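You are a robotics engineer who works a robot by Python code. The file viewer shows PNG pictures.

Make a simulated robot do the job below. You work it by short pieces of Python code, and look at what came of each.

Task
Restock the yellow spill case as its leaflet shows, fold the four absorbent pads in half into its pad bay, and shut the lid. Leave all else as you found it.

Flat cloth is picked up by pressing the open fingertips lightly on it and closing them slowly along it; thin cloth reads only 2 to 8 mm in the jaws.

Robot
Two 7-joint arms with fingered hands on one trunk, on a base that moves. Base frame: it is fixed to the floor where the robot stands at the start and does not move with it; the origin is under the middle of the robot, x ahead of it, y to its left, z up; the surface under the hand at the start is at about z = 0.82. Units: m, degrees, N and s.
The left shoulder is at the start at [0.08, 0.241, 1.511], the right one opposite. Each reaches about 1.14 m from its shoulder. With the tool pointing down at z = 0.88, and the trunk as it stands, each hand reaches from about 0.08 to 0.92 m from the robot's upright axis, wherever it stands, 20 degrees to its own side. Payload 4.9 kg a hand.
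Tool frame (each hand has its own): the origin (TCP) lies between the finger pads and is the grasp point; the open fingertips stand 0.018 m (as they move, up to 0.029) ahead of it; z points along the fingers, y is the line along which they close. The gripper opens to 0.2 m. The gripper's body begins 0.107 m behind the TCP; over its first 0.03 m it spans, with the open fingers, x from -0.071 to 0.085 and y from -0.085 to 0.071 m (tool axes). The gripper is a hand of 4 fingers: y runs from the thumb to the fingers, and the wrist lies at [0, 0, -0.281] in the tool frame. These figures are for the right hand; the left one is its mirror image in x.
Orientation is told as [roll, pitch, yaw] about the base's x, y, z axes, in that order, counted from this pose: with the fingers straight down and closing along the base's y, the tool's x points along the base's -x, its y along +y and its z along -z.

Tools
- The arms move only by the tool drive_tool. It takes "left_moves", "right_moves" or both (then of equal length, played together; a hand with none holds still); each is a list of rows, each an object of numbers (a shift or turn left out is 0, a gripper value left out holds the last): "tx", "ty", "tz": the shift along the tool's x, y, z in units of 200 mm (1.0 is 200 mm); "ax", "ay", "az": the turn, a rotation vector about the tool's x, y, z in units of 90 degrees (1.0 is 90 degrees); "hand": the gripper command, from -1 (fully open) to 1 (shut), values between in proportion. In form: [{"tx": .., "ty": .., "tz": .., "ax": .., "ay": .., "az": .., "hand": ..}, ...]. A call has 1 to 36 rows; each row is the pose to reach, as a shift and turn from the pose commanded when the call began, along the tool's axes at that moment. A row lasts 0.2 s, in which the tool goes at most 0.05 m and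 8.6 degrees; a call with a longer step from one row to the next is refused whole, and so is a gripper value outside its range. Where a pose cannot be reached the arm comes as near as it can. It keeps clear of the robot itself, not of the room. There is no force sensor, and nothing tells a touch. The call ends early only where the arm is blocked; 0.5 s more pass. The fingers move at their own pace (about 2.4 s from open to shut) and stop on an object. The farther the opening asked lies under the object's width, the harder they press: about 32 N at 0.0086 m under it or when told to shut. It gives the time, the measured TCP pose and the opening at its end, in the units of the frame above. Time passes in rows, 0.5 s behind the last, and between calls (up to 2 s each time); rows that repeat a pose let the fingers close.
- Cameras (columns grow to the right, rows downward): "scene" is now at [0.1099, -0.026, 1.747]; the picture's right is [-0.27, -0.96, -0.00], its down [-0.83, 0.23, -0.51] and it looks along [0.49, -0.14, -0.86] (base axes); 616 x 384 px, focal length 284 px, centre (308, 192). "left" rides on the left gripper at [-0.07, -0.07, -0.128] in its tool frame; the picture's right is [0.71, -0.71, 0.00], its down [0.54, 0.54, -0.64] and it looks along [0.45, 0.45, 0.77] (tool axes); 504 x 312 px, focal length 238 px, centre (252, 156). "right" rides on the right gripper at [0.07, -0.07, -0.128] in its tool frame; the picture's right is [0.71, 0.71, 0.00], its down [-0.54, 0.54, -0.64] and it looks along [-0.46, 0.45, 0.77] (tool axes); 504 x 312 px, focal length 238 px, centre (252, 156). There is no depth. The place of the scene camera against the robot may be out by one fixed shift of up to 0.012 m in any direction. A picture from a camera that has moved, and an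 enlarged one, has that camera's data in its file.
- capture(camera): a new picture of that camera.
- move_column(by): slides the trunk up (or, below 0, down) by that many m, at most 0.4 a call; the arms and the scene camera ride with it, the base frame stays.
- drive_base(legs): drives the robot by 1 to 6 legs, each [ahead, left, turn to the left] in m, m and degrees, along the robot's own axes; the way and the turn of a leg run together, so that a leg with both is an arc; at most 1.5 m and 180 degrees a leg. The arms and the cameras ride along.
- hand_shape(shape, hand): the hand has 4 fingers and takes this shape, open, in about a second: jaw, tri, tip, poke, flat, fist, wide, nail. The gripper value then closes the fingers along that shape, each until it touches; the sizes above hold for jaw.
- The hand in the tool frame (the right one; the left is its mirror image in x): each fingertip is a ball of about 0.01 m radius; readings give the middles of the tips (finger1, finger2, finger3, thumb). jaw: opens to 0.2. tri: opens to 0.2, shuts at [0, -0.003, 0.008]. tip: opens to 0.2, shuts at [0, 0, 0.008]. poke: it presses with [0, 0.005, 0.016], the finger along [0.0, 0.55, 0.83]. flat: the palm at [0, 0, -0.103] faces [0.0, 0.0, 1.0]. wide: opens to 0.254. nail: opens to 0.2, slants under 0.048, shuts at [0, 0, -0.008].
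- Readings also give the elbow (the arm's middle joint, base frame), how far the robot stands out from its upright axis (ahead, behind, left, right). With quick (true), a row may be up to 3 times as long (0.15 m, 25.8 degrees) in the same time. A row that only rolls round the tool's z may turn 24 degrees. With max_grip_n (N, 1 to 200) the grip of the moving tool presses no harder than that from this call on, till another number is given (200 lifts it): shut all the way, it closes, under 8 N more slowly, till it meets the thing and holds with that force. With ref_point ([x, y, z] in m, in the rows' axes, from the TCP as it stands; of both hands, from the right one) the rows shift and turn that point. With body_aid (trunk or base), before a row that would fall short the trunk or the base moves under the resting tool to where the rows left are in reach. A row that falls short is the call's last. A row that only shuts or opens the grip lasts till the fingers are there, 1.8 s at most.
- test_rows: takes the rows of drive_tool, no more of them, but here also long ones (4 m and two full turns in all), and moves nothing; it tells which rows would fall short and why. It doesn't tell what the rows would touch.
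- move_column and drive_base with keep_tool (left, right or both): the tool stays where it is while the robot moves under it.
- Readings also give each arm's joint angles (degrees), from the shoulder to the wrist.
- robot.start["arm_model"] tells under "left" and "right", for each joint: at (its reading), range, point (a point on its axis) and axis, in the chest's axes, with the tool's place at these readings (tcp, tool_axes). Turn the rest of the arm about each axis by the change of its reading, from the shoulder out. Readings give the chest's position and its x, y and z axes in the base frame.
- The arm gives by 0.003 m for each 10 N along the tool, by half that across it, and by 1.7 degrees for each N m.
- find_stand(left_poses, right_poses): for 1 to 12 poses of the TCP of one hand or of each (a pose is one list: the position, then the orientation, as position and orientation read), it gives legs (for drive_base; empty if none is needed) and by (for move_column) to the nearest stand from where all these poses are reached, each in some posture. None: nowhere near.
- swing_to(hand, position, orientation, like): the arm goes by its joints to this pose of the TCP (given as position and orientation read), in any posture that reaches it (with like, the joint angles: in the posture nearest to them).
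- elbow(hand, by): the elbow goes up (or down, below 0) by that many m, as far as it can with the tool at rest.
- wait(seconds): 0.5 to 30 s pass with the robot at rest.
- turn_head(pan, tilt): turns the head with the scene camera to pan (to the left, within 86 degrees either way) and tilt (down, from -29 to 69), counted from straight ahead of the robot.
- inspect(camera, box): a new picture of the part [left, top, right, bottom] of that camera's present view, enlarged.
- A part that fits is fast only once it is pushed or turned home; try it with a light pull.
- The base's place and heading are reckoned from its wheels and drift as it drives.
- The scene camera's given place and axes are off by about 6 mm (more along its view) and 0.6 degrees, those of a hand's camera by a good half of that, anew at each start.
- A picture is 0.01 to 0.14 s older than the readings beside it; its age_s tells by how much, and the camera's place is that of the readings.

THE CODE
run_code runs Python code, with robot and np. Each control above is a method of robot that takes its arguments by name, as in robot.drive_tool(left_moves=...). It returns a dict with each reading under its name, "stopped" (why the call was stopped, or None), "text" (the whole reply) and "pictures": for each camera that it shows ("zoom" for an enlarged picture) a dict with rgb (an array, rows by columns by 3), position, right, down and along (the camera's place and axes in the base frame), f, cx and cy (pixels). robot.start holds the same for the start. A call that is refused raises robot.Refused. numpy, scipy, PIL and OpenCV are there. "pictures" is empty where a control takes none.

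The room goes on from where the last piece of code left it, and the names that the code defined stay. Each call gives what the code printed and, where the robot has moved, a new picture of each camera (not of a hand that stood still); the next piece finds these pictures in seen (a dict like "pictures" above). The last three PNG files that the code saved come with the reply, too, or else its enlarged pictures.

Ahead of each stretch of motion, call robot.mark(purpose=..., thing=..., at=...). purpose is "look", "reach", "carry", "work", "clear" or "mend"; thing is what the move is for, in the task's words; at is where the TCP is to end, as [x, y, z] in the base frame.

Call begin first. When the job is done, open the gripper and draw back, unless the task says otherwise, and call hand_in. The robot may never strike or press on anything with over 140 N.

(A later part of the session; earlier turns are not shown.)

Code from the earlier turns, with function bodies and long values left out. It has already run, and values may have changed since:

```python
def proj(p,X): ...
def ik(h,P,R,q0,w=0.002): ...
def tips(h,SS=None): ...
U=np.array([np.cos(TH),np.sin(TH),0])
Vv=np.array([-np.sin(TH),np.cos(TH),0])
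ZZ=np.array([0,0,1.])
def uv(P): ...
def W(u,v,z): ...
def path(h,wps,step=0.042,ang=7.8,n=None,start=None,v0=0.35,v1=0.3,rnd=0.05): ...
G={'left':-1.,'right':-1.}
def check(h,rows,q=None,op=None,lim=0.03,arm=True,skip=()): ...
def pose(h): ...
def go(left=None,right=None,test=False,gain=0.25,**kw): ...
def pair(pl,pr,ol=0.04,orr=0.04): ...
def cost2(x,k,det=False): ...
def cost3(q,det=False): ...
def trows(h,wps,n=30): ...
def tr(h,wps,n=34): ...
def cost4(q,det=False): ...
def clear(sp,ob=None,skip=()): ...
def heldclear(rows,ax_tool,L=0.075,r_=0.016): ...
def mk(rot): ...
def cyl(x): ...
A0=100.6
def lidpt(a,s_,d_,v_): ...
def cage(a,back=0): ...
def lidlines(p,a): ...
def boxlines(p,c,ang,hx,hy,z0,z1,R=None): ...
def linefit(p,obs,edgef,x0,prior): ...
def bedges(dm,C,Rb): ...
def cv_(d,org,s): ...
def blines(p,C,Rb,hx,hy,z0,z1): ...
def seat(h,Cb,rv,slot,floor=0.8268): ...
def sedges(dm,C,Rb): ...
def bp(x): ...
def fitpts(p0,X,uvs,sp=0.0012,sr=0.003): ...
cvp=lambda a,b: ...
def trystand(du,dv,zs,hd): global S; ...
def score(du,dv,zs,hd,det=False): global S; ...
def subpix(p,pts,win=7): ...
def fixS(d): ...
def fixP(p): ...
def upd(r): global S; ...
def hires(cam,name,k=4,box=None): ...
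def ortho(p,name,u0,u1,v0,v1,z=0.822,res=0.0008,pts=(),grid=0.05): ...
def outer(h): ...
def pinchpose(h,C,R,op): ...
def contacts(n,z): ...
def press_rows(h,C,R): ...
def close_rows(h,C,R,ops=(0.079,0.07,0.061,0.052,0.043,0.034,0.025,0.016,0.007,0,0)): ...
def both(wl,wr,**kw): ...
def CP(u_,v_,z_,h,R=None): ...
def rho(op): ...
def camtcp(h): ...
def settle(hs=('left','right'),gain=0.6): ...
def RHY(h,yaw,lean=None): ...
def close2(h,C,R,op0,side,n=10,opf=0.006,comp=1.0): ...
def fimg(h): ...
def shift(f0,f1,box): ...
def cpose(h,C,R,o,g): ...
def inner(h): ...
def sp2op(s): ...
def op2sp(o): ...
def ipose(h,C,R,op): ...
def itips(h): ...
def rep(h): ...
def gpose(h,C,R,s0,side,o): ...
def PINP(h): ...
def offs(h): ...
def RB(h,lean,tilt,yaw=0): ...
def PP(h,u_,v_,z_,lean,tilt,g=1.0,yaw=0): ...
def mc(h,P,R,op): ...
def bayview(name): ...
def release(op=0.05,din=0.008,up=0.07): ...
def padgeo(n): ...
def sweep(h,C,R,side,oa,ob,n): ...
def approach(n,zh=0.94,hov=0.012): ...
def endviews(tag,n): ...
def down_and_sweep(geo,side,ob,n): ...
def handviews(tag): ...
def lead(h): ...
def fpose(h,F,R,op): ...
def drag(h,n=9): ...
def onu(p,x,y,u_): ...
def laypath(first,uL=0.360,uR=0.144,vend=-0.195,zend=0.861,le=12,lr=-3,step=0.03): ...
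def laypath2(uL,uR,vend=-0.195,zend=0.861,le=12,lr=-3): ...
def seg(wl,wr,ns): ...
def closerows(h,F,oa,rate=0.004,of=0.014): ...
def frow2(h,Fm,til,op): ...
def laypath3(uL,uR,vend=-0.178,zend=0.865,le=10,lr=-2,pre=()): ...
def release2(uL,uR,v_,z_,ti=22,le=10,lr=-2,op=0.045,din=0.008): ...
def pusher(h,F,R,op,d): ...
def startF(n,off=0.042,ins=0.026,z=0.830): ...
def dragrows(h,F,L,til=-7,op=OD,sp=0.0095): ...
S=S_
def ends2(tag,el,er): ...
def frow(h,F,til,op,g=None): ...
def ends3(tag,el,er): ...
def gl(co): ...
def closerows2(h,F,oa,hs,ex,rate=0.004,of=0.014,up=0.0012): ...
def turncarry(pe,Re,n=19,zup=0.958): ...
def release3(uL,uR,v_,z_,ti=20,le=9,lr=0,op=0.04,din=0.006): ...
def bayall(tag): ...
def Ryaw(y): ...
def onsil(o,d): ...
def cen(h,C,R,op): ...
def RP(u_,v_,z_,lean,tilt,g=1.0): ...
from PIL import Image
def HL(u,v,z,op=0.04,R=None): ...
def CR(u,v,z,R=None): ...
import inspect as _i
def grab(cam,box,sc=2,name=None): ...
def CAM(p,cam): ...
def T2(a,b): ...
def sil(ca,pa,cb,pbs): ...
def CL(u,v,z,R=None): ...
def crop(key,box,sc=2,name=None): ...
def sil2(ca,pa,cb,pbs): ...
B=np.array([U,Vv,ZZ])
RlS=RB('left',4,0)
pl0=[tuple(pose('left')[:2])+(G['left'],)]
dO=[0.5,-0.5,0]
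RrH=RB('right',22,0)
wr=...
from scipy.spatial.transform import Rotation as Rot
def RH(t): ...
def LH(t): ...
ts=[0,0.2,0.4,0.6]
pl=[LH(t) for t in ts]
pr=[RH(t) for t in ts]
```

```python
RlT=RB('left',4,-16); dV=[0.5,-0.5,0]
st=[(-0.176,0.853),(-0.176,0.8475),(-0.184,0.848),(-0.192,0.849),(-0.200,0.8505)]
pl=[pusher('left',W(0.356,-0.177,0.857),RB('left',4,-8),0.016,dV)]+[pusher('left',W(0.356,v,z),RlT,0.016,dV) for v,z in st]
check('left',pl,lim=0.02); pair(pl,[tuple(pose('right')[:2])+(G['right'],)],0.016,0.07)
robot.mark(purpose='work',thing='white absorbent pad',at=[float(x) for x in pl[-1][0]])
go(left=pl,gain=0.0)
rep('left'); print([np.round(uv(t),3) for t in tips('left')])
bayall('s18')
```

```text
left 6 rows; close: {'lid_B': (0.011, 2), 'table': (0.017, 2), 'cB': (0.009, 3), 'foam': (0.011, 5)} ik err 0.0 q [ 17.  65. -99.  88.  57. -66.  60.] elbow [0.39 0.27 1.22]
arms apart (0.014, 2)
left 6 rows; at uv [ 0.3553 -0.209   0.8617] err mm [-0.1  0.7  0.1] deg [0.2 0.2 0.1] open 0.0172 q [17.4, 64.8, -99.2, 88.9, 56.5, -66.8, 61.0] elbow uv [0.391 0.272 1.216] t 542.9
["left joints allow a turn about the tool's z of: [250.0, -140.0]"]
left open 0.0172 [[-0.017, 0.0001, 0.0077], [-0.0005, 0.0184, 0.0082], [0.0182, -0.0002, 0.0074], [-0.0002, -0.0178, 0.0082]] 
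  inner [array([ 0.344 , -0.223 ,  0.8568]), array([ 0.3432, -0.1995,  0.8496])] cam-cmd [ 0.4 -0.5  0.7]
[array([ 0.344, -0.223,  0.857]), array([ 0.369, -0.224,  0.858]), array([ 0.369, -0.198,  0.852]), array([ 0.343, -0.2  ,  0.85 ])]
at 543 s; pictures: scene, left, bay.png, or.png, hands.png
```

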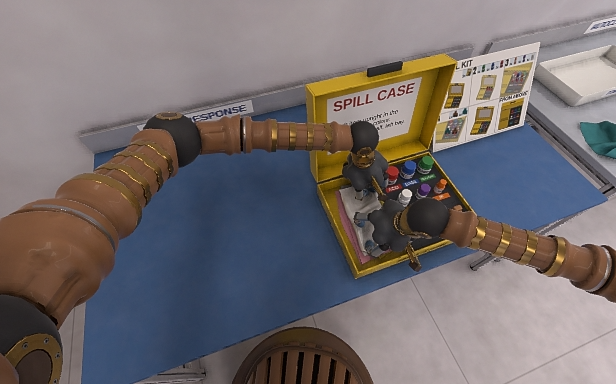

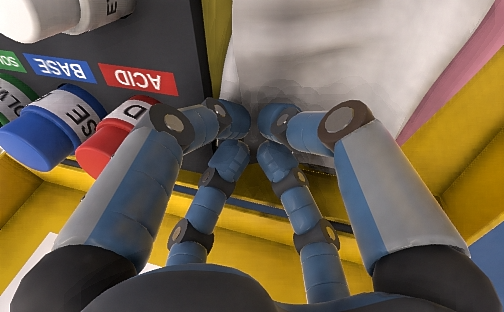

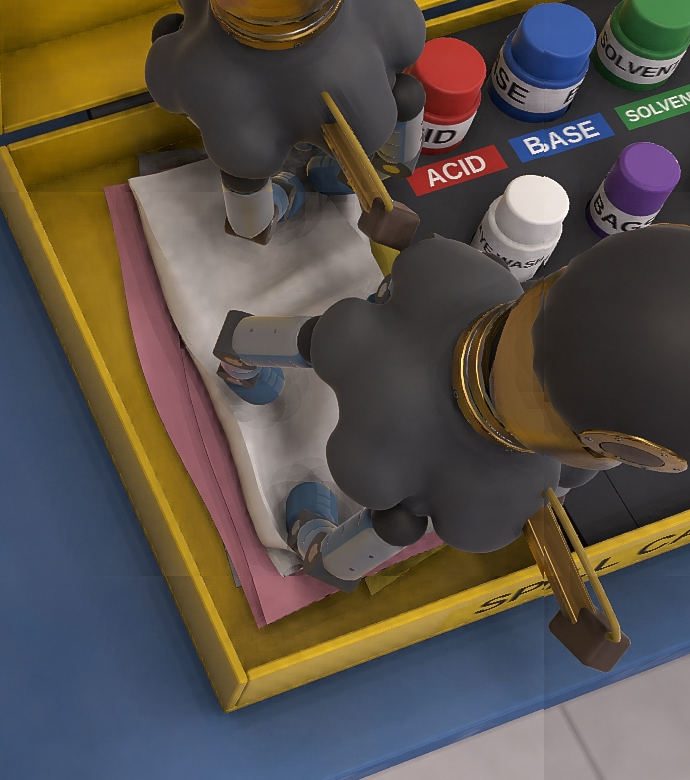

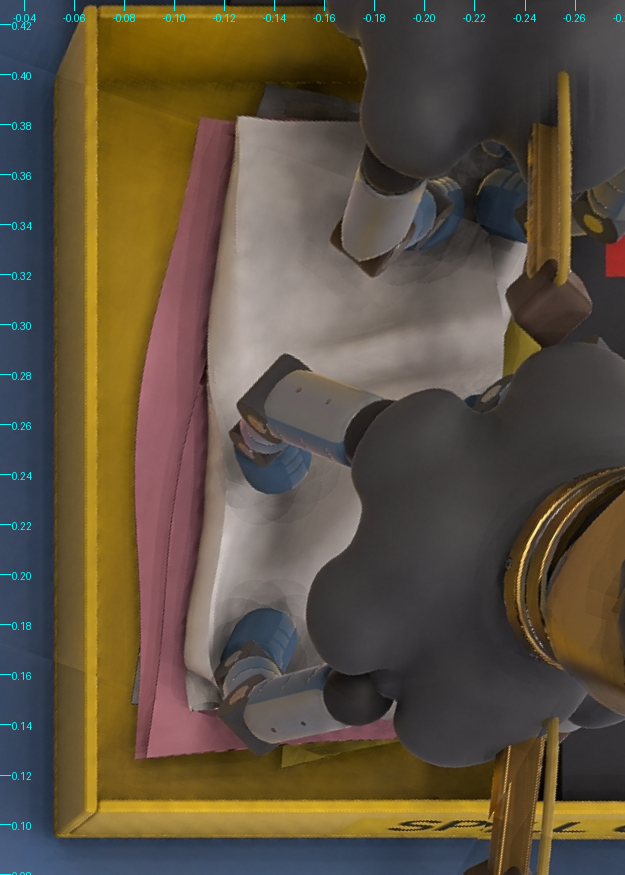

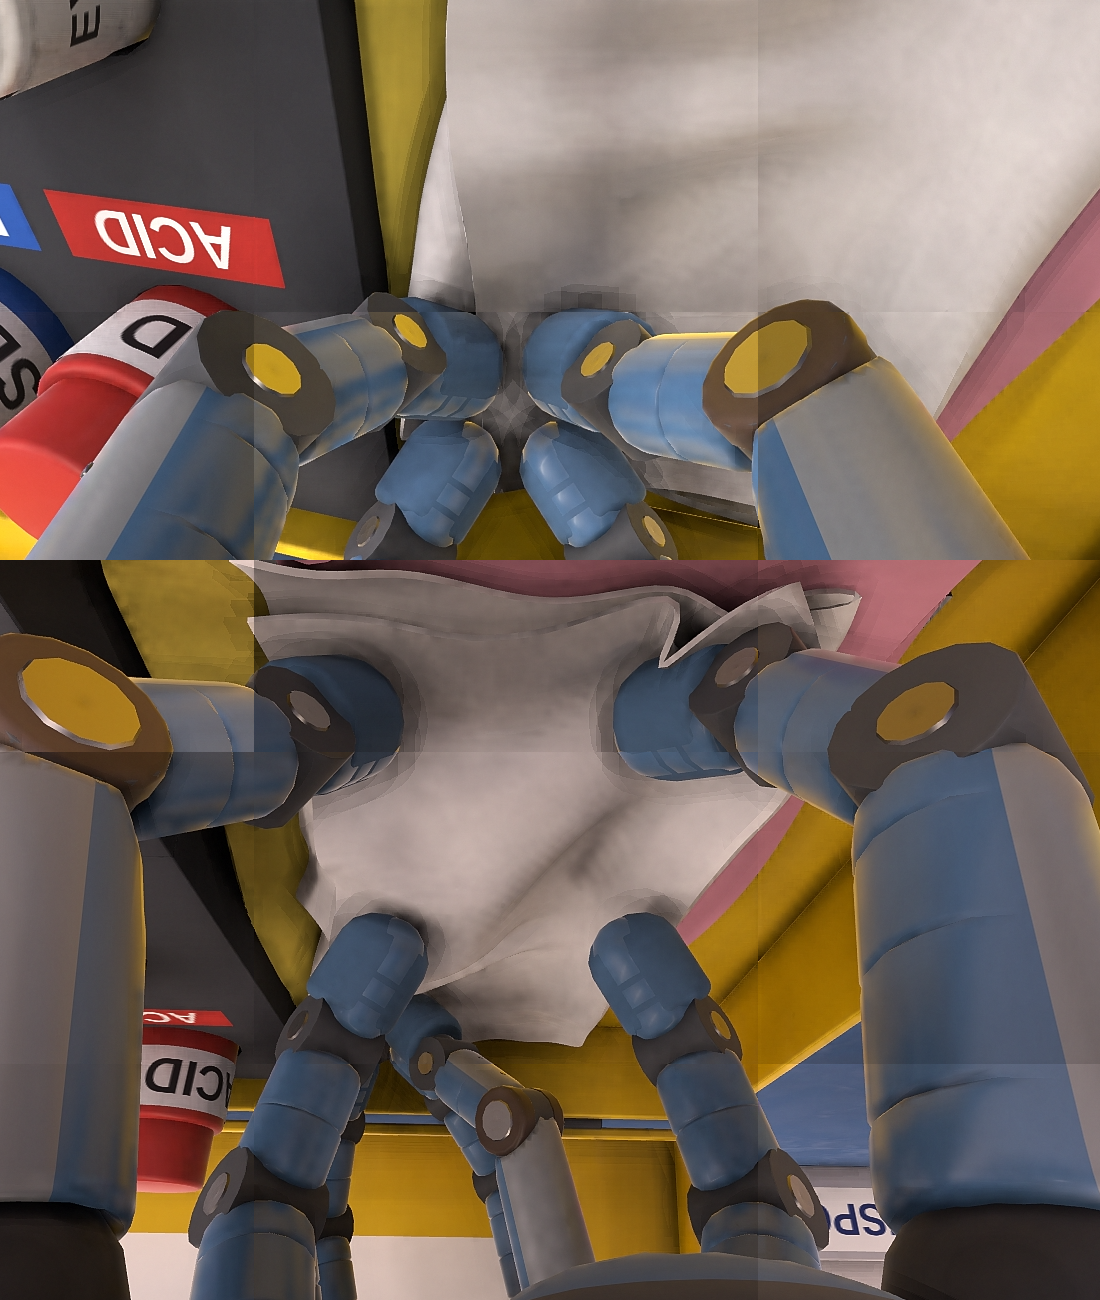

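```python
wl=[pusher('left',W(0.354,-0.199,0.875),RlT,0.016,dV),cen('left',W(0.335,-0.13,0.95),RB('left',4,-10),0.04),cen('left',W(0.32,-0.06,0.99),RB('left',4,-10),0.05)]
P,R=pose('right')[:2]; c=uv(P)
wr=[(W(c[0]-0.003,c[1],c[2]+0.025),R,G['right']),cen('right',W(0.175,-0.22,0.94),RrH,0.06),cen('right',W(0.17,-0.27,0.99),RB('right',14,8),0.06)]
pl=path('left',wl,rnd=0.02,n=8); pr=path('right',wr,rnd=0.02,n=8)
pair(pl,pr,0.04,0.07); check('left',pl,lim=0.02); check('right',pr,lim=0.02)
robot.mark(purpose='clear',thing='white absorbent pad',at=[float(x) for x in pl[-1][0]])
go(left=pl,right=pr)
bayall('s19')
```

```text
arms apart (0.017, 2)
left 8 rows; close: {'foam': (0.019, 0)} ik err 0.0 q [ 33.  74. -98. 118.  64. -83.  69.] elbow [0.43 0.38 1.28]
right 8 rows; close: {} ik err 0.0 q [  74.   80. -107.  129.   71.  -68.  -14.] elbow [-0.27 -0.48  1.32]
left 8 rows; at uv [ 0.3201 -0.0584  0.9993] err mm [0.7 0.3 1.4] deg [-0.2 -0.  -0.2] open 0.0513 q [33.4, 74.1, -98.5, 119.1, 64.0, -82.9, 70.0] elbow uv [0.431 0.386 1.285] t 545.4
right 8 rows; at uv [ 0.1684 -0.271   0.9977] err mm [0.4 0.  0. ] deg [-0.   0.1  0. ] open 0.0594 q [74.1, 81.6, -107.3, 130.4, 71.6, -66.5, -12.7] elbow uv [-0.268 -0.483  1.336] t 545.4
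["left joints allow a turn about the tool's z of: [250.0, -120.0]", "right joints allow a turn about the tool's z of: [210.0, -170.0]"]
at 545 s; pictures: scene, right, left, bay.png, or.png, hands.png
```

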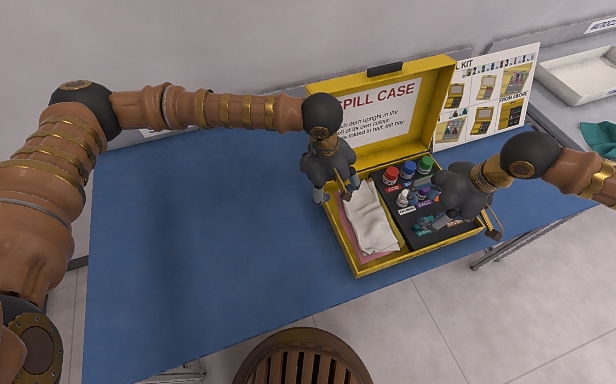

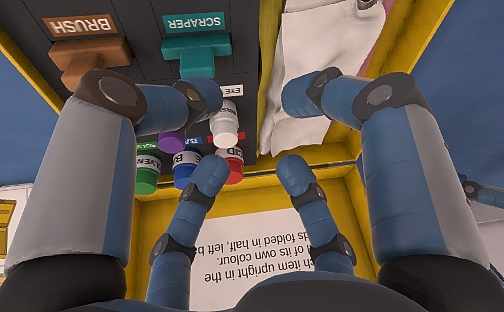

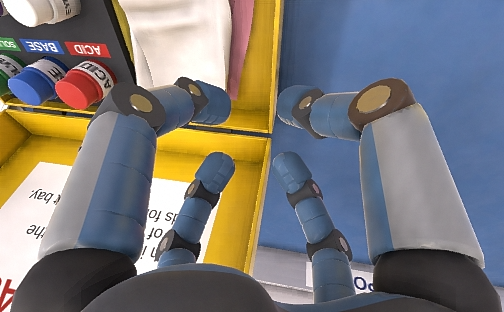

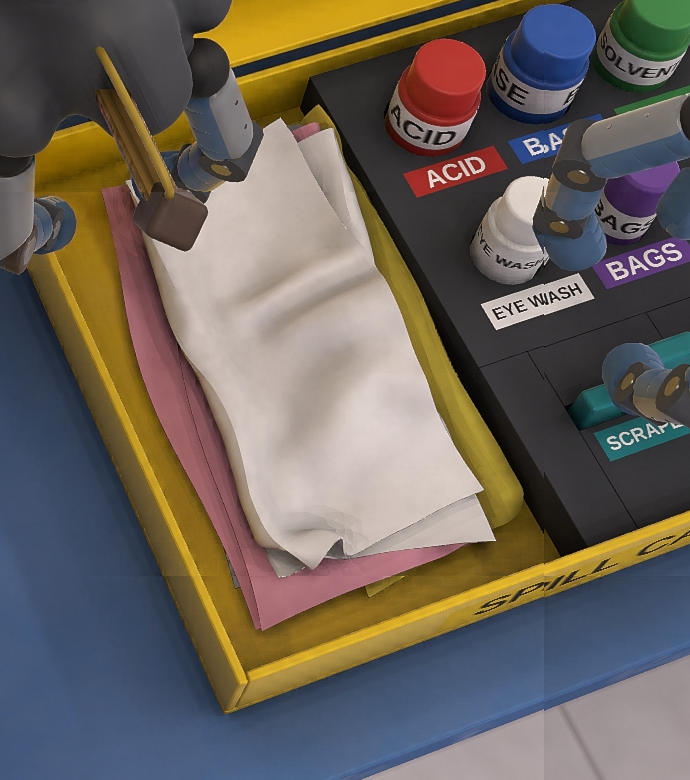

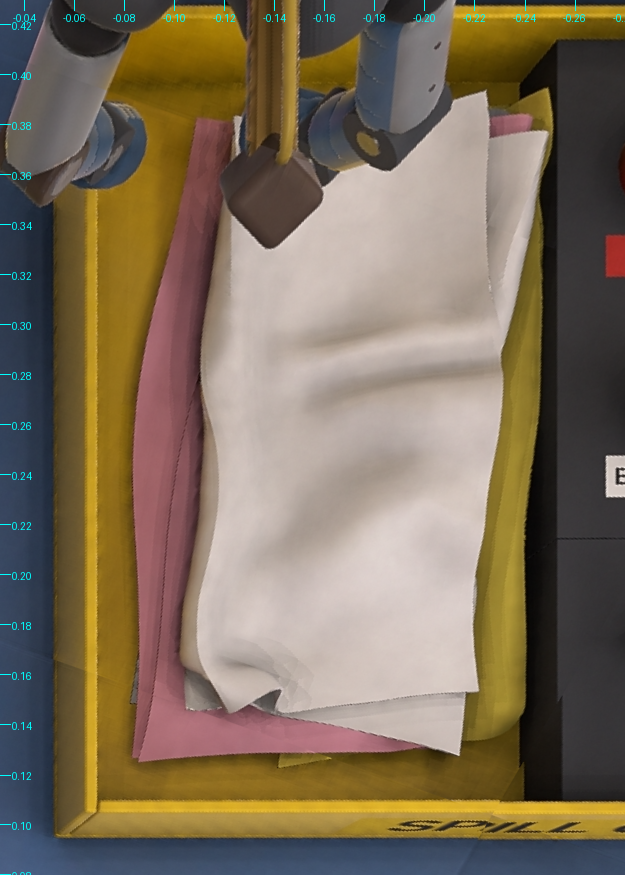

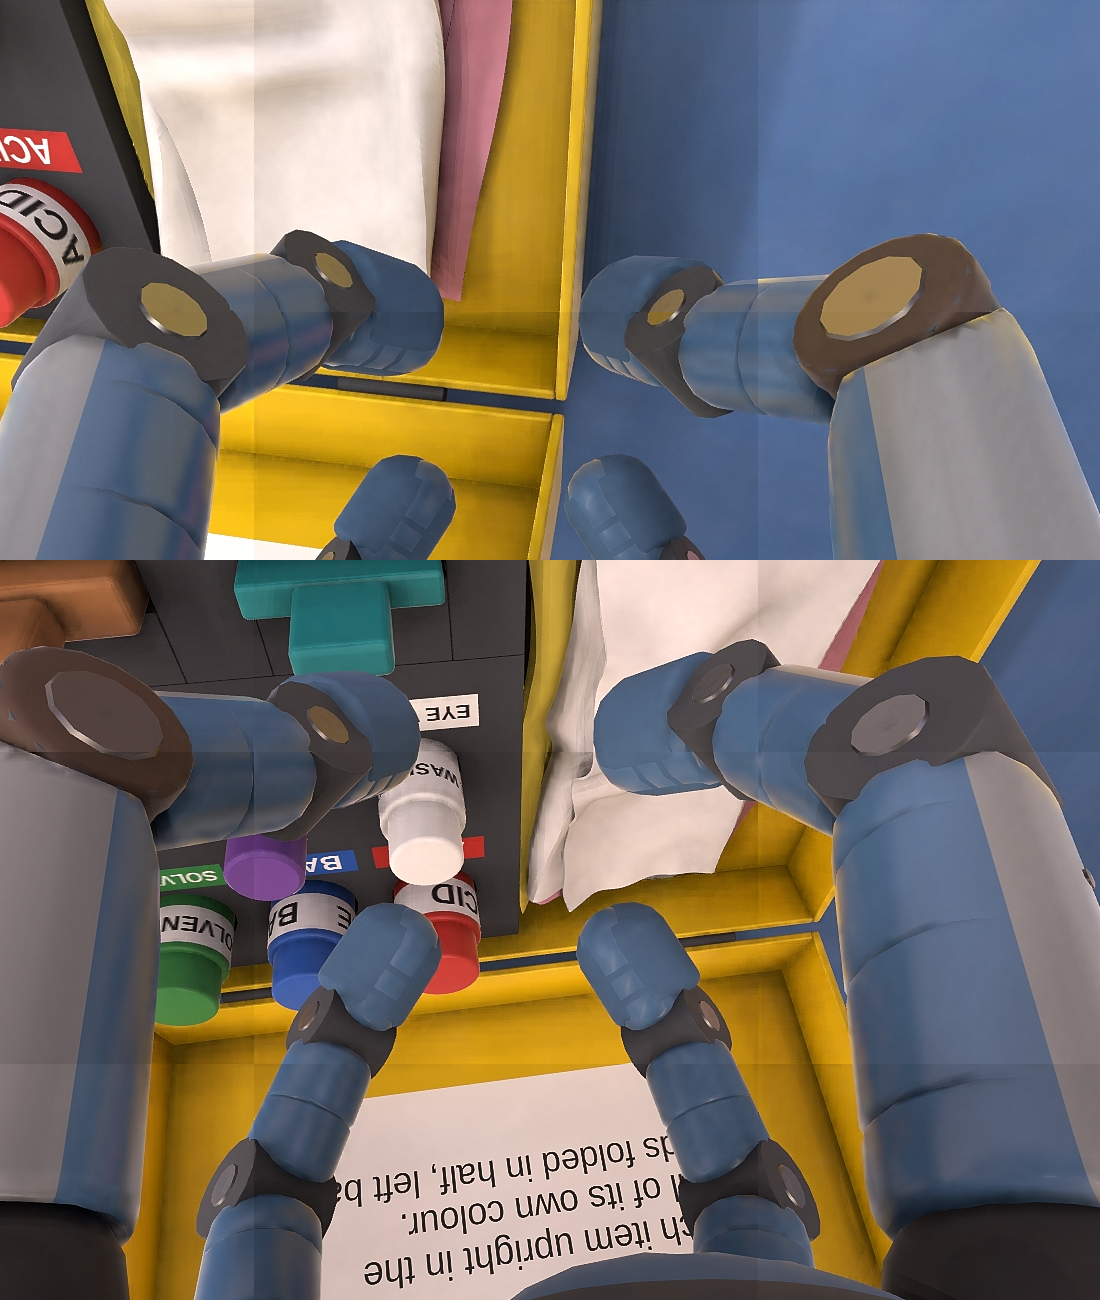

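```python
zr=grab('right',[240,60,330,170],name='a.png')
zs=grab('scene',[352,168,392,210],name='b.png')
zr2=grab('right',[235,0,400,90],name='c.png')
```

```text
at 545 s; pictures: a.png, b.png, c.png
```

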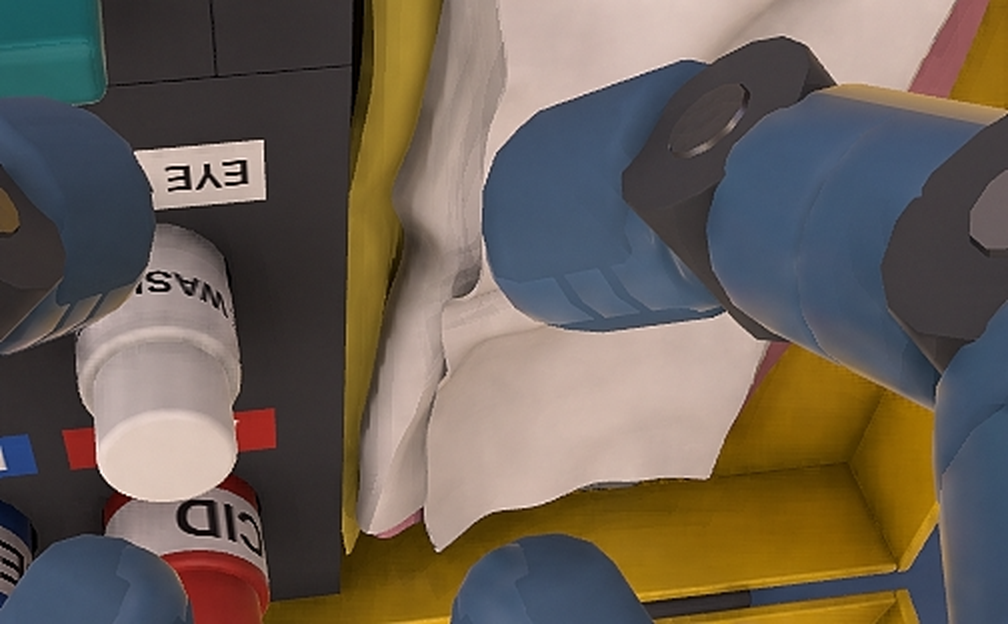

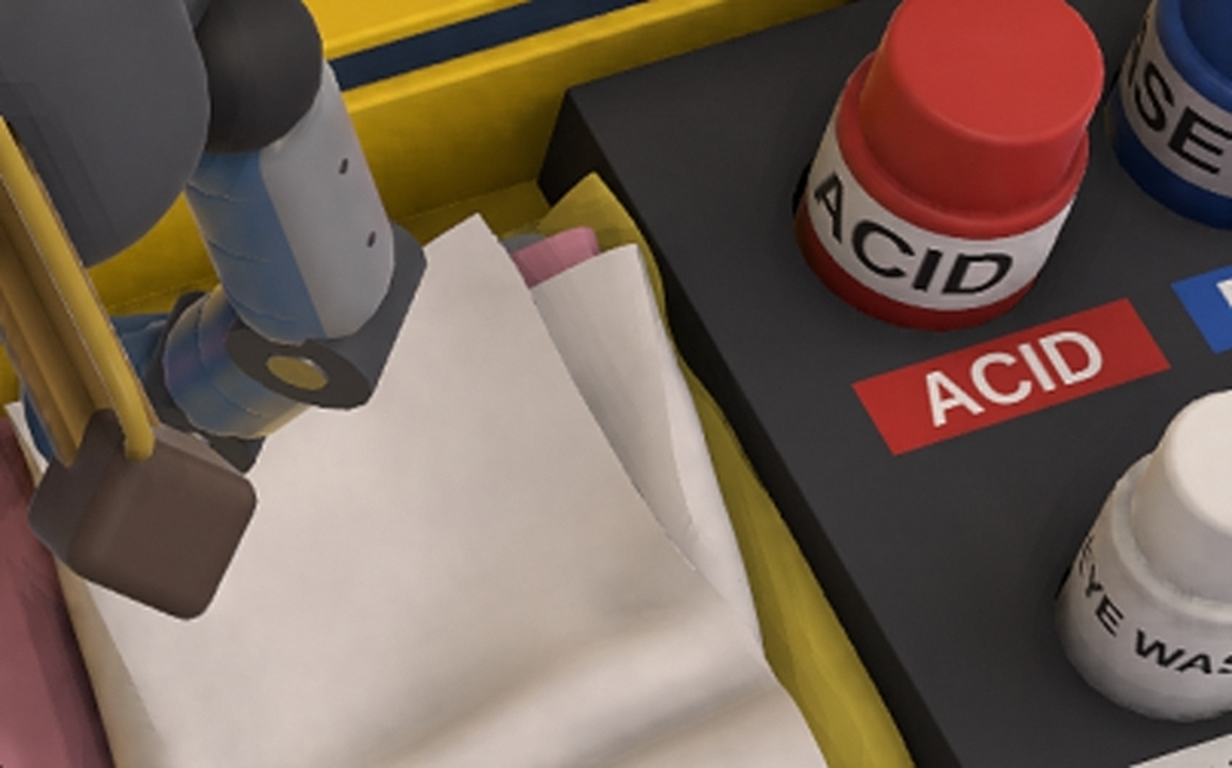

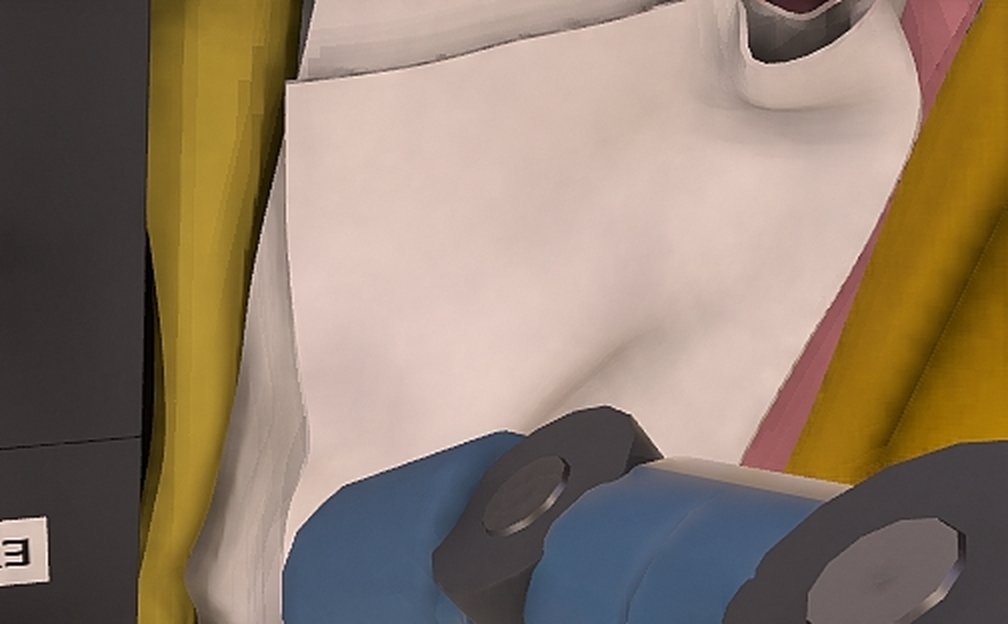

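```python
from PIL import ImageDraw
zs=grab('scene',[355,48,415,86],name='a.png'); cs=CAM(zs,'scene')
def overlay(c,a,name,sc=2):
    im=Image.fromarray(c['rgb']).resize((c['rgb'].shape[1]*sc,c['rgb'].shape[0]*sc),Image.LANCZOS); d=ImageDraw.Draw(im)
    def L(p,q,col):
        x=proj(c,np.array([p,q]))*sc; d.line([tuple(x[0][:2]),tuple(x[1][:2])],fill=col,width=1)
    for s_ in (0.31,0.332):
        for d_ in (0.008,0.028): L(lidpt(a,s_,d_,-0.32),lidpt(a,s_,d_,-0.21),(255,0,0))
        for v_ in (-0.32,-0.21): L(lidpt(a,s_,0.008,v_),lidpt(a,s_,0.028,v_),(255,0,0))
    for d_ in (0.008,0.028):
        for v_ in (-0.32,-0.21): L(lidpt(a,0.31,d_,v_),lidpt(a,0.332,d_,v_),(255,0,0))
    for d_ in (0,0.059): L(lidpt(a,0.31,d_,-0.476),lidpt(a,0.31,d_,-0.057),(0,255,0))
    for v_ in (-0.476,-0.057): L(lidpt(a,0.0,0,v_),lidpt(a,0.31,0,v_),(0,255,0))
    im.save(name)
overlay(cs,A0,'b.png')
am=robot.start['arm_model']['right']
try:
    print([j['range'] for j in am['joints']])
except Exception as e: print(type(am), am if len(str(am))<2500 else str(am)[:2500])
print(S['trunk travel left (down, up)'],S['chest position'],S['head pan, tilt'])
```

```text
<class 'dict'> {'at': [-99.05, -66.5, 101.16, 137.26, 80.96, -114.42, -37.99], 'range': [[-107.0, 107.0], [-66.0, 124.0], [-147.0, 147.0], [2.0, 147.0], [-164.0, 164.0], [-115.0, 115.0], [-172.0, 172.0]], 'point': [[0.0746, -0.2363, 0.1114], [0.075, -0.2366, 0.0011], [0.0945, -0.3582, -0.052], [0.1807, -0.6388, -0.1684], [0.2883, -0.5669, -0.1194], [0.4451, -0.3649, -0.0035], [0.4455, -0.3653, -0.0735]], 'axis': [[0.0033, -0.0029, -1.0], [0.9875, 0.1574, 0.0028], [0.1456, -0.9068, -0.3956], [-0.1325, -0.4142, 0.9005], [0.5584, 0.7194, 0.413], [0.7879, -0.6158, 0.0073], [0.0055, -0.0048, -1.0]], 'slides': [False, False, False, False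, False, False, False], 'tcp': [0.4466, -0.3663, -0.2842], 'tool_axes': [[-1.0, 0.0004, -0.0055], [0.0004, 1.0, -0.0048], [0.0055, -0.0048, -1.0]]}
[-0.43, 0.41] [-0.2109, 0.169, 1.4142] [7.9, 58.0]
at 545 s; pictures: a.png, b.png
```

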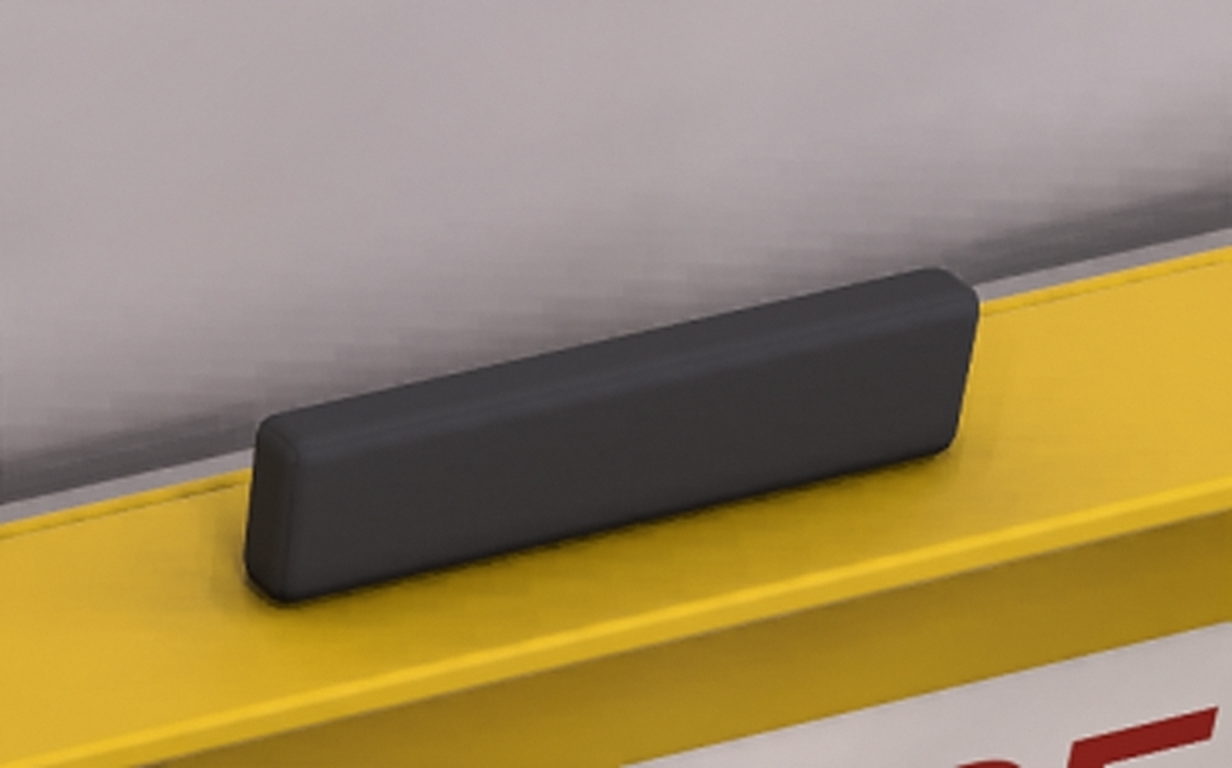

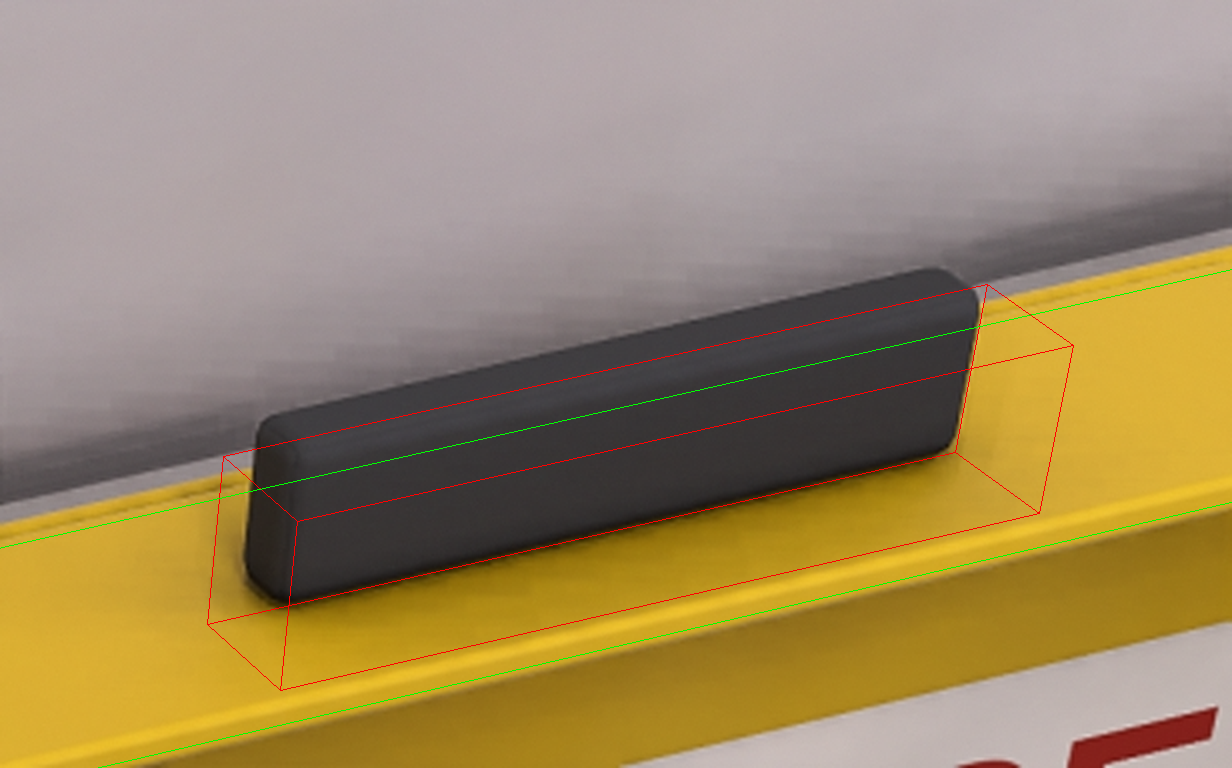

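```python
HD=0.030; HV=-0.266; DS=0.0; DA=0.0
def th(a): return float(np.interp(a,[0,40,100.6],[-5,0,10]))
def hpose(a,back=0.0,op=0.035,dd=0.0,t=None):
    t=th(a) if t is None else t
    R=RB('right',90-a+t,0)
    C=lidpt(a,0.322+0.019*abs(np.sin(np.radians(t)))+DS*a/100.6,HD+dd,HV)-R[:,2]*back
    return cen('right',C,R,op)
app=[cen('right',W(0.22,-0.275,1.14),RB('right',12,2),0.06),cen('right',W(0.33,-0.27,1.255),RB('right',6,0),0.06),hpose(A0,0.055,0.06)]
pr=path('right',app,rnd=0.06)
check('right',pr,lim=0.04)
rows=pr+[hpose(A0,0.0,0.06)]+[hpose(a) for a in np.linspace(A0,0,21)]+[hpose(0,0.06,0.06)]
q=np.array(S['right_joint angles'],float)
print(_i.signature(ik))
for r in rows[len(pr)-1:]:
    o=ik('right',r[0],r[1],q); q=o[0]
    print(np.round(uv(r[0]),3),np.round(q),[np.round(x,4) if np.ndim(x)==0 else np.round(uv(x),2) for x in o[1:]])
```

```text
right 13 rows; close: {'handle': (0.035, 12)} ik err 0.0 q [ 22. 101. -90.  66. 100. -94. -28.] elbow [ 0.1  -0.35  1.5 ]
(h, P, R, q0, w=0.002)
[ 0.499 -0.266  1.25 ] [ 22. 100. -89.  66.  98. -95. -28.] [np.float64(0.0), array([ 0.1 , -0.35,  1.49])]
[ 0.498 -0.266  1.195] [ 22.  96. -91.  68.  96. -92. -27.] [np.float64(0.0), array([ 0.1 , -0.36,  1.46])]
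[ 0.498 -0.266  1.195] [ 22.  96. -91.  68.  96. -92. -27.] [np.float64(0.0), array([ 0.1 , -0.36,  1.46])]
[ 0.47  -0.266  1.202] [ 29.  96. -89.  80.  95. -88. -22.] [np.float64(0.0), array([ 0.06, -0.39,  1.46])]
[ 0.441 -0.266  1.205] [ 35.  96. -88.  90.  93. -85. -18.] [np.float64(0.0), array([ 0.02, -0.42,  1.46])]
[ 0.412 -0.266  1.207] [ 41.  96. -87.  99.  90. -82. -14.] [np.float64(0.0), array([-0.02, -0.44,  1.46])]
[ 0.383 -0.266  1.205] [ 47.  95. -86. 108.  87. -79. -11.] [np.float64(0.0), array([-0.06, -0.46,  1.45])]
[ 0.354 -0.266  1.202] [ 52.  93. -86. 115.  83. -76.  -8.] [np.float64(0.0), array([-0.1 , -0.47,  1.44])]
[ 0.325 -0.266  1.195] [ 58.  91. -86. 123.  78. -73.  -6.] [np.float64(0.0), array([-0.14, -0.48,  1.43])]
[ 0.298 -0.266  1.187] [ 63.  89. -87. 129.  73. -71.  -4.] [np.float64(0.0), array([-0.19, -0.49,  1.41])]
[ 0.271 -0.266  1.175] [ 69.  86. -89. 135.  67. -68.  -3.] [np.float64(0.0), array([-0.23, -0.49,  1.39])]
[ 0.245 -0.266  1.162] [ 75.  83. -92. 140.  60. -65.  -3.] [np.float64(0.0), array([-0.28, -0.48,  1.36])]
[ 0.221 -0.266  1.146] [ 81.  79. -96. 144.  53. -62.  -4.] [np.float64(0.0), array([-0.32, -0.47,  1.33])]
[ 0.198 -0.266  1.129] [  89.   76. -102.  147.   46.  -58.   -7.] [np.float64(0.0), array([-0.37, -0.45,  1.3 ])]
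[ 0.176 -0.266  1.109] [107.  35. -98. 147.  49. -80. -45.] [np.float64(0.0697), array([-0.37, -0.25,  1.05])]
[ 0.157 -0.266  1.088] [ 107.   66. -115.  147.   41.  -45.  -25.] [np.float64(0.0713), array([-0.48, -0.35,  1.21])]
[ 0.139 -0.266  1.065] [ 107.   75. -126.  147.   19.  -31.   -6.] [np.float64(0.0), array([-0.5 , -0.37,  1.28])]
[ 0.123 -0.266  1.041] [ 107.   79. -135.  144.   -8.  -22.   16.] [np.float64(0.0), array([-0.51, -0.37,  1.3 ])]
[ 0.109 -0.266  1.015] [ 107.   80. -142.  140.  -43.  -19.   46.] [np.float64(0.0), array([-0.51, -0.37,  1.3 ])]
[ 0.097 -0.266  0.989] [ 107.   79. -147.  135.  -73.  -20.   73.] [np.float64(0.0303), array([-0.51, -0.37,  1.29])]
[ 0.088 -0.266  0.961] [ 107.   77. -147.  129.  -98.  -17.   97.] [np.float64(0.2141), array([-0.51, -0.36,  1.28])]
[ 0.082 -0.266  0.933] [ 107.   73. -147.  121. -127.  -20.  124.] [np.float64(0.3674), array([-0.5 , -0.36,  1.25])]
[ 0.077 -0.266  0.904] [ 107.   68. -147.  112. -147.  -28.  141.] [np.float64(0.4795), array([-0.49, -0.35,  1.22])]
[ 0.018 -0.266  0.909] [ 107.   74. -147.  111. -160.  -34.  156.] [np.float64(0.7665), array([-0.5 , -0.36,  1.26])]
at 545 s; pictures: none, as the robot has not moved
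```

```python
def hp(a,psi,t,op=0.035,back=0.0,dd=0.0,ds=0.0,vv=None):
    # hand axis along the lid, swung by psi toward -v about the lid's normal; the -v finger pair holds the tab
    R=RB('right',90-a+t,0)
    dn=(lidpt(a,0,1,0)-lidpt(a,0,0,0))
    Rp=Rot.from_rotvec(dn*np.radians(psi)).as_matrix()@R
    hs=rho(op)/np.sqrt(2)
    F=lidpt(a,0.3215+hs*abs(np.sin(np.radians(t)))+ds+DS*a/100.6,HD+dd,(HV-0.012) if vv is None else vv)-Rp[:,2]*back
    return pusher('right',F,Rp,op,[-0.5,-0.5,0])
x=hp(0,40,0); print(np.round(B@x[1][:,2],2),[np.round(uv(x[0]+x[1]@(np.array(d)*rho(0.035)+[0,0,0.008])),3) for d in ([1,0,0],[0,1,0],[-1,0,0],[0,-1,0])])
q0=np.array([22,96,-91,68,96,-92,-27.])
for ps0,ps1 in ((5,25),(5,35),(10,45)):
    q=q0.copy(); print('psi',ps0,ps1)
    for a in np.linspace(A0,0,11):
        r=hp(a,np.interp(a,[0,50,A0],[ps1,ps1*0.85,ps0]),np.interp(a,[0,40,A0],[-8,-3,8]))
        o=ik('right',r[0],r[1],q); q=o[0]
        print('  ',round(a),np.round(uv(r[0]),3),np.round(q),round(float(o[1]),3),np.round(uv(o[2]),2))
```

```text
[ 0.77  0.64 -0.  ] [array([ 0.063, -0.249,  0.884]), array([ 0.063, -0.249,  0.922]), array([ 0.087, -0.278,  0.922]), array([ 0.087, -0.278,  0.884])]
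psi 5 25
   101 [ 0.499 -0.26   1.196] [ 21.  95. -89.  64. 100. -94. -29.] 0.0 [ 0.1  -0.35  1.45]
   91 [ 0.441 -0.26   1.207] [ 35.  93. -85.  85.  98. -87. -22.] 0.0 [ 0.02 -0.42  1.44]
   80 [ 0.383 -0.261  1.208] [ 48.  90. -82. 102.  96. -80. -19.] 0.0 [-0.07 -0.46  1.42]
   70 [ 0.325 -0.262  1.198] [ 59.  84. -81. 115.  92. -74. -20.] 0.0 [-0.16 -0.48  1.38]
   60 [ 0.269 -0.262  1.179] [ 71.  77. -83. 125.  88. -68. -25.] 0.0 [-0.25 -0.48  1.32]
   50 [ 0.217 -0.263  1.151] [ 84.  70. -88. 132.  87. -63. -37.] 0.0 [-0.34 -0.45  1.26]
   40 [ 0.171 -0.263  1.114] [ 99.  63. -97. 135.  85. -57. -51.] 0.0 [-0.42 -0.39  1.21]
   30 [ 0.133 -0.263  1.069] [ 107.   73. -114.  135.   96.  -34.  -74.] 0.0 [-0.49 -0.37  1.27]
   20 [ 0.102 -0.264  1.018] [ 107.   80. -130.  129.  136.  -19. -125.] 0.0 [-0.5  -0.38  1.31]
   10 [ 0.081 -0.264  0.963] [ 107.   76. -137.  119.  164.  -26. -165.] 0.077 [-0.5  -0.37  1.28]
   0 [ 0.07  -0.264  0.904] [ 107.   67. -138.  106.  164.  -39. -172.] 0.255 [-0.48 -0.35  1.21]
psi 5 35
   101 [ 0.499 -0.26   1.196] [ 21.  95. -89.  64. 100. -94. -29.] 0.0 [ 0.1  -0.35  1.45]
   91 [ 0.441 -0.261  1.207] [ 36.  93. -84.  84.  99. -87. -23.] 0.0 [ 0.02 -0.42  1.44]
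   80 [ 0.382 -0.262  1.209] [ 48.  88. -81. 100.  98. -80. -21.] 0.0 [-0.07 -0.47  1.41]
   70 [ 0.324 -0.263  1.2  ] [ 60.  82. -80. 113.  96. -74. -24.] 0.0 [-0.16 -0.48  1.36]
   60 [ 0.268 -0.264  1.181] [ 72.  74. -81. 121.  95. -70. -33.] 0.0 [-0.25 -0.47  1.3 ]
   50 [ 0.216 -0.265  1.153] [ 84.  65. -85. 126.  97. -68. -47.] 0.0 [-0.33 -0.44  1.23]
   40 [ 0.17  -0.266  1.115] [ 97.  58. -93. 129.  96. -66. -62.] 0.0 [-0.4  -0.38  1.17]
   30 [ 0.131 -0.266  1.07 ] [ 107.   65. -108.  128.  108.  -49.  -86.] 0.0 [-0.48 -0.36  1.22]
   20 [ 0.1   -0.266  1.019] [ 107.   74. -124.  122.  134.  -36. -124.] 0.0 [-0.5  -0.37  1.27]
   10 [ 0.079 -0.267  0.963] [ 107.   72. -132.  113.  154.  -39. -155.] 0.0 [-0.49 -0.36  1.25]
   0 [ 0.067 -0.267  0.904] [ 107.   64. -136.  101.  159.  -49. -172.] 0.038 [-0.48 -0.34  1.2 ]
psi 10 45
   101 [ 0.499 -0.261  1.197] [ 22.  94. -87.  61. 102. -94. -31.] 0.0 [ 0.1  -0.35  1.44]
   91 [ 0.441 -0.262  1.209] [ 36.  91. -83.  82. 103. -87. -25.] 0.0 [ 0.01 -0.43  1.43]
   80 [ 0.382 -0.263  1.211] [ 49.  85. -79.  97. 102. -81. -25.] 0.0 [-0.08 -0.47  1.39]
   70 [ 0.324 -0.265  1.201] [ 60.  78. -78. 109. 102. -76. -30.] 0.0 [-0.16 -0.48  1.33]
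   60 [ 0.267 -0.266  1.182] [ 71.  70. -79. 116. 102. -74. -40.] 0.0 [-0.25 -0.47  1.27]
   50 [ 0.215 -0.268  1.154] [ 82.  60. -82. 119. 105. -74. -55.] 0.0 [-0.32 -0.43  1.2 ]
   40 [ 0.168 -0.268  1.116] [ 94.  53. -88. 122. 104. -75. -69.] 0.0 [-0.38 -0.37  1.15]
   30 [ 0.129 -0.269  1.071] [107.  47. -96. 121. 106. -75. -87.] 0.0 [-0.42 -0.3   1.11]
   20 [ 0.098 -0.269  1.02 ] [ 107.   66. -116.  116.  129.  -54. -119.] 0.0 [-0.48 -0.35  1.21]
   10 [ 0.077 -0.27   0.963] [ 107.   65. -124.  107.  141.  -55. -145.] 0.0 [-0.47 -0.35  1.2 ]
   0 [ 0.066 -0.27   0.904] [ 107.   58. -127.   95.  146.  -62. -162.] 0.0 [-0.46 -0.33  1.16]
at 545 s; pictures: none, as the robot has not moved
```

```python
def hl(a,psi,t,op=0.035,back=0.0,dd=0.0,ds=0.0):
    R=RB('left',90-a+t,0)
    dn=(lidpt(a,0,1,0)-lidpt(a,0,0,0))
    Rp=Rot.from_rotvec(-dn*np.radians(psi)).as_matrix()@R
    hs=rho(op)/np.sqrt(2)
    F=lidpt(a+DA*a/100.6,0.3225+hs*abs(np.sin(np.radians(t)))+ds+DS*a/100.6,HD+dd,HV+0.008)-Rp[:,2]*back
    return pusher('left',F,Rp,op,dV)
x=hl(0,40,0); print(np.round(B@x[1][:,2],2),[np.round(uv(x[0]+x[1]@(np.array(d)*rho(0.035)+[0,0,0.008])),3) for d in ([1,0,0],[0,1,0],[-1,0,0],[0,-1,0])])
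for ps0,ps1 in ((30,35),(35,45),(40,52)):
    q=np.array(S['left_joint angles'],float); print('psi',ps0,ps1)
    st=hl(A0,ps0,0,0.06,0.06)
    for r in path('left',[st]): q=ik('left',r[0],r[1],q)[0]
    for a in np.linspace(A0,0,21):
        r=hl(a,np.interp(a,[0,A0],[ps1,ps0]),np.interp(a,[0,30,A0],[-5,0,0]))
        o=ik('left',r[0],r[1],q); q=o[0]
        if round(a/A0*20)%2==0: print('  ',round(a),np.round(uv(r[0]),3),np.round(q),round(float(o[1]),3),np.round(uv(o[2]),2), 'wrist',np.round(uv(r[0]-r[1][:,2]*0.281),2))
print(robot.start['arm_model']['left']['range'],S['stands out'],S['robot x, y, heading'])
```

```text
[ 0.77 -0.64 -0.  ] [array([ 0.086, -0.258,  0.922]), array([ 0.062, -0.287,  0.922]), array([ 0.062, -0.287,  0.884]), array([ 0.086, -0.258,  0.884])]
psi 30 35
   101 [ 0.501 -0.271  1.201] [ 16.  81. -72.  70.  90. -76.  36.] 0.0 [0.43 0.26 1.35] wrist [ 0.55 -0.13  1.44]
   91 [ 0.442 -0.27   1.212] [ 19.  82. -76.  87.  79. -73.  49.] 0.0 [0.43 0.28 1.36] wrist [ 0.44 -0.13  1.45]
   80 [ 0.382 -0.27   1.212] [ 18.  84. -80. 100.  68. -74.  62.] 0.0 [0.43 0.27 1.37] wrist [ 0.34 -0.13  1.45]
   70 [ 0.324 -0.27   1.203] [ 15.  85. -84. 110.  55. -79.  73.] 0.0 [0.43 0.25 1.38] wrist [ 0.24 -0.12  1.43]
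   60 [ 0.267 -0.27   1.183] [  9.  86. -91. 116.  44. -86.  82.] 0.0 [0.41 0.2  1.38] wrist [ 0.15 -0.12  1.39]
   50 [ 0.215 -0.27   1.153] [  1.  86. -98. 118.  34. -95.  89.] 0.0 [0.38 0.15 1.38] wrist [ 0.06 -0.12  1.34]
   40 [ 0.169 -0.27   1.115] [  -9.   84. -106.  117.   26. -103.   93.] 0.0 [0.34 0.09 1.36] wrist [-0.01 -0.12  1.27]
   30 [ 0.13 -0.27  1.07] [ -18.   81. -114.  111.   19. -110.   96.] 0.0 [0.28 0.05 1.33] wrist [-0.07 -0.11  1.19]
   20 [ 0.1   -0.269  1.018] [ -26.   77. -120.  104.   15. -114.   97.] 0.0 [0.23 0.02 1.3 ] wrist [-0.12 -0.11  1.11]
   10 [ 0.079 -0.269  0.963] [ -36.   76. -129.   93.   18. -115.  101.] 0.0 [ 0.16 -0.01  1.28] wrist [-0.15 -0.11  1.02]
   0 [ 0.067 -0.269  0.904] [ -43.   69. -135.   80.   17. -115.  100.] 0.0 [ 0.11 -0.01  1.23] wrist [-0.16 -0.11  0.93]
psi 35 45
   101 [ 0.501 -0.269  1.202] [ 19.  78. -71.  75.  89. -72.  37.] 0.0 [0.43 0.28 1.34] wrist [ 0.54 -0.11  1.43]
   91 [ 0.442 -0.269  1.213] [ 21.  79. -75.  91.  77. -69.  50.] 0.0 [0.44 0.3  1.34] wrist [ 0.44 -0.1   1.44]
   80 [ 0.382 -0.268  1.214] [ 21.  80. -79. 104.  63. -70.  62.] 0.0 [0.44 0.3  1.35] wrist [ 0.35 -0.1   1.43]
   70 [ 0.323 -0.268  1.204] [ 18.  81. -84. 114.  50. -75.  72.] 0.0 [0.43 0.27 1.35] wrist [ 0.25 -0.1   1.41]
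   60 [ 0.267 -0.268  1.184] [ 13.  81. -90. 120.  36. -83.  80.] 0.0 [0.42 0.23 1.35] wrist [ 0.16 -0.09  1.37]
   50 [ 0.214 -0.267  1.154] [  5.  81. -97. 122.  24. -91.  85.] 0.0 [0.39 0.18 1.34] wrist [ 0.08 -0.09  1.32]
   40 [ 0.168 -0.267  1.116] [  -3.   79. -106.  121.   14. -100.   89.] 0.0 [0.36 0.13 1.32] wrist [ 0.01 -0.08  1.25]
   30 [ 0.129 -0.267  1.07 ] [ -12.   77. -114.  116.    6. -107.   90.] 0.0 [0.31 0.08 1.3 ] wrist [-0.05 -0.08  1.18]
   20 [ 0.098 -0.267  1.019] [ -19.   74. -121.  109.    1. -111.   91.] 0.0 [0.26 0.05 1.27] wrist [-0.09 -0.07  1.1 ]
   10 [ 0.077 -0.266  0.963] [ -26.   70. -127.  100.   -3. -112.   90.] 0.0 [0.22 0.03 1.23] wrist [-0.12 -0.07  1.01]
   0 [ 0.066 -0.266  0.904] [ -33.   65. -131.   88.   -5. -112.   89.] 0.0 [0.17 0.03 1.2 ] wrist [-0.13 -0.07  0.93]
psi 40 52
   101 [ 0.501 -0.267  1.203] [ 22.  76. -71.  79.  88. -67.  38.] 0.0 [0.43 0.3  1.32] wrist [ 0.54 -0.09  1.41]
   91 [ 0.442 -0.267  1.214] [ 24.  77. -75.  95.  75. -65.  50.] 0.0 [0.43 0.32 1.32] wrist [ 0.44 -0.08  1.43]
   80 [ 0.382 -0.267  1.215] [ 24.  77. -78. 107.  60. -67.  61.] 0.0 [0.43 0.32 1.32] wrist [ 0.35 -0.08  1.42]
   70 [ 0.323 -0.266  1.205] [ 21.  77. -83. 116.  45. -72.  70.] 0.0 [0.43 0.29 1.32] wrist [ 0.25 -0.07  1.4 ]
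   60 [ 0.266 -0.266  1.185] [ 16.  76. -89. 123.  30. -79.  77.] 0.0 [0.42 0.26 1.31] wrist [ 0.17 -0.07  1.36]
   50 [ 0.214 -0.266  1.155] [ 10.  75. -97. 125.  17. -88.  81.] 0.0 [0.4  0.21 1.3 ] wrist [ 0.09 -0.06  1.31]
   40 [ 0.167 -0.265  1.117] [   2.   74. -106.  124.    5.  -95.   83.] 0.0 [0.37 0.17 1.28] wrist [ 0.02 -0.06  1.24]
   30 [ 0.128 -0.265  1.071] [  -6.   72. -114.  119.   -5. -102.   84.] 0.0 [0.33 0.12 1.26] wrist [-0.03 -0.05  1.16]
   20 [ 0.098 -0.264  1.019] [ -13.   69. -121.  112.  -11. -105.   84.] 0.0 [0.29 0.09 1.24] wrist [-0.07 -0.05  1.09]
   10 [ 0.076 -0.264  0.963] [ -19.   66. -126.  103.  -15. -107.   83.] 0.0 [0.25 0.07 1.21] wrist [-0.1  -0.05  1.01]
   0 [ 0.065 -0.263  0.904] [ -25.   62. -131.   92.  -18. -108.   83.] 0.0 [0.21 0.06 1.18] wrist [-0.11 -0.04  0.93]
[[-107.0, 107.0], [-66.0, 124.0], [-147.0, 147.0], [2.0, 147.0], [-164.0, 164.0], [-115.0, 115.0], [-172.0, 172.0]] [0.647, 0.3, 0.511, 0.734] [-0.212, 0.1723, -18.2]
at 545 s; pictures: none, as the robot has not moved
```

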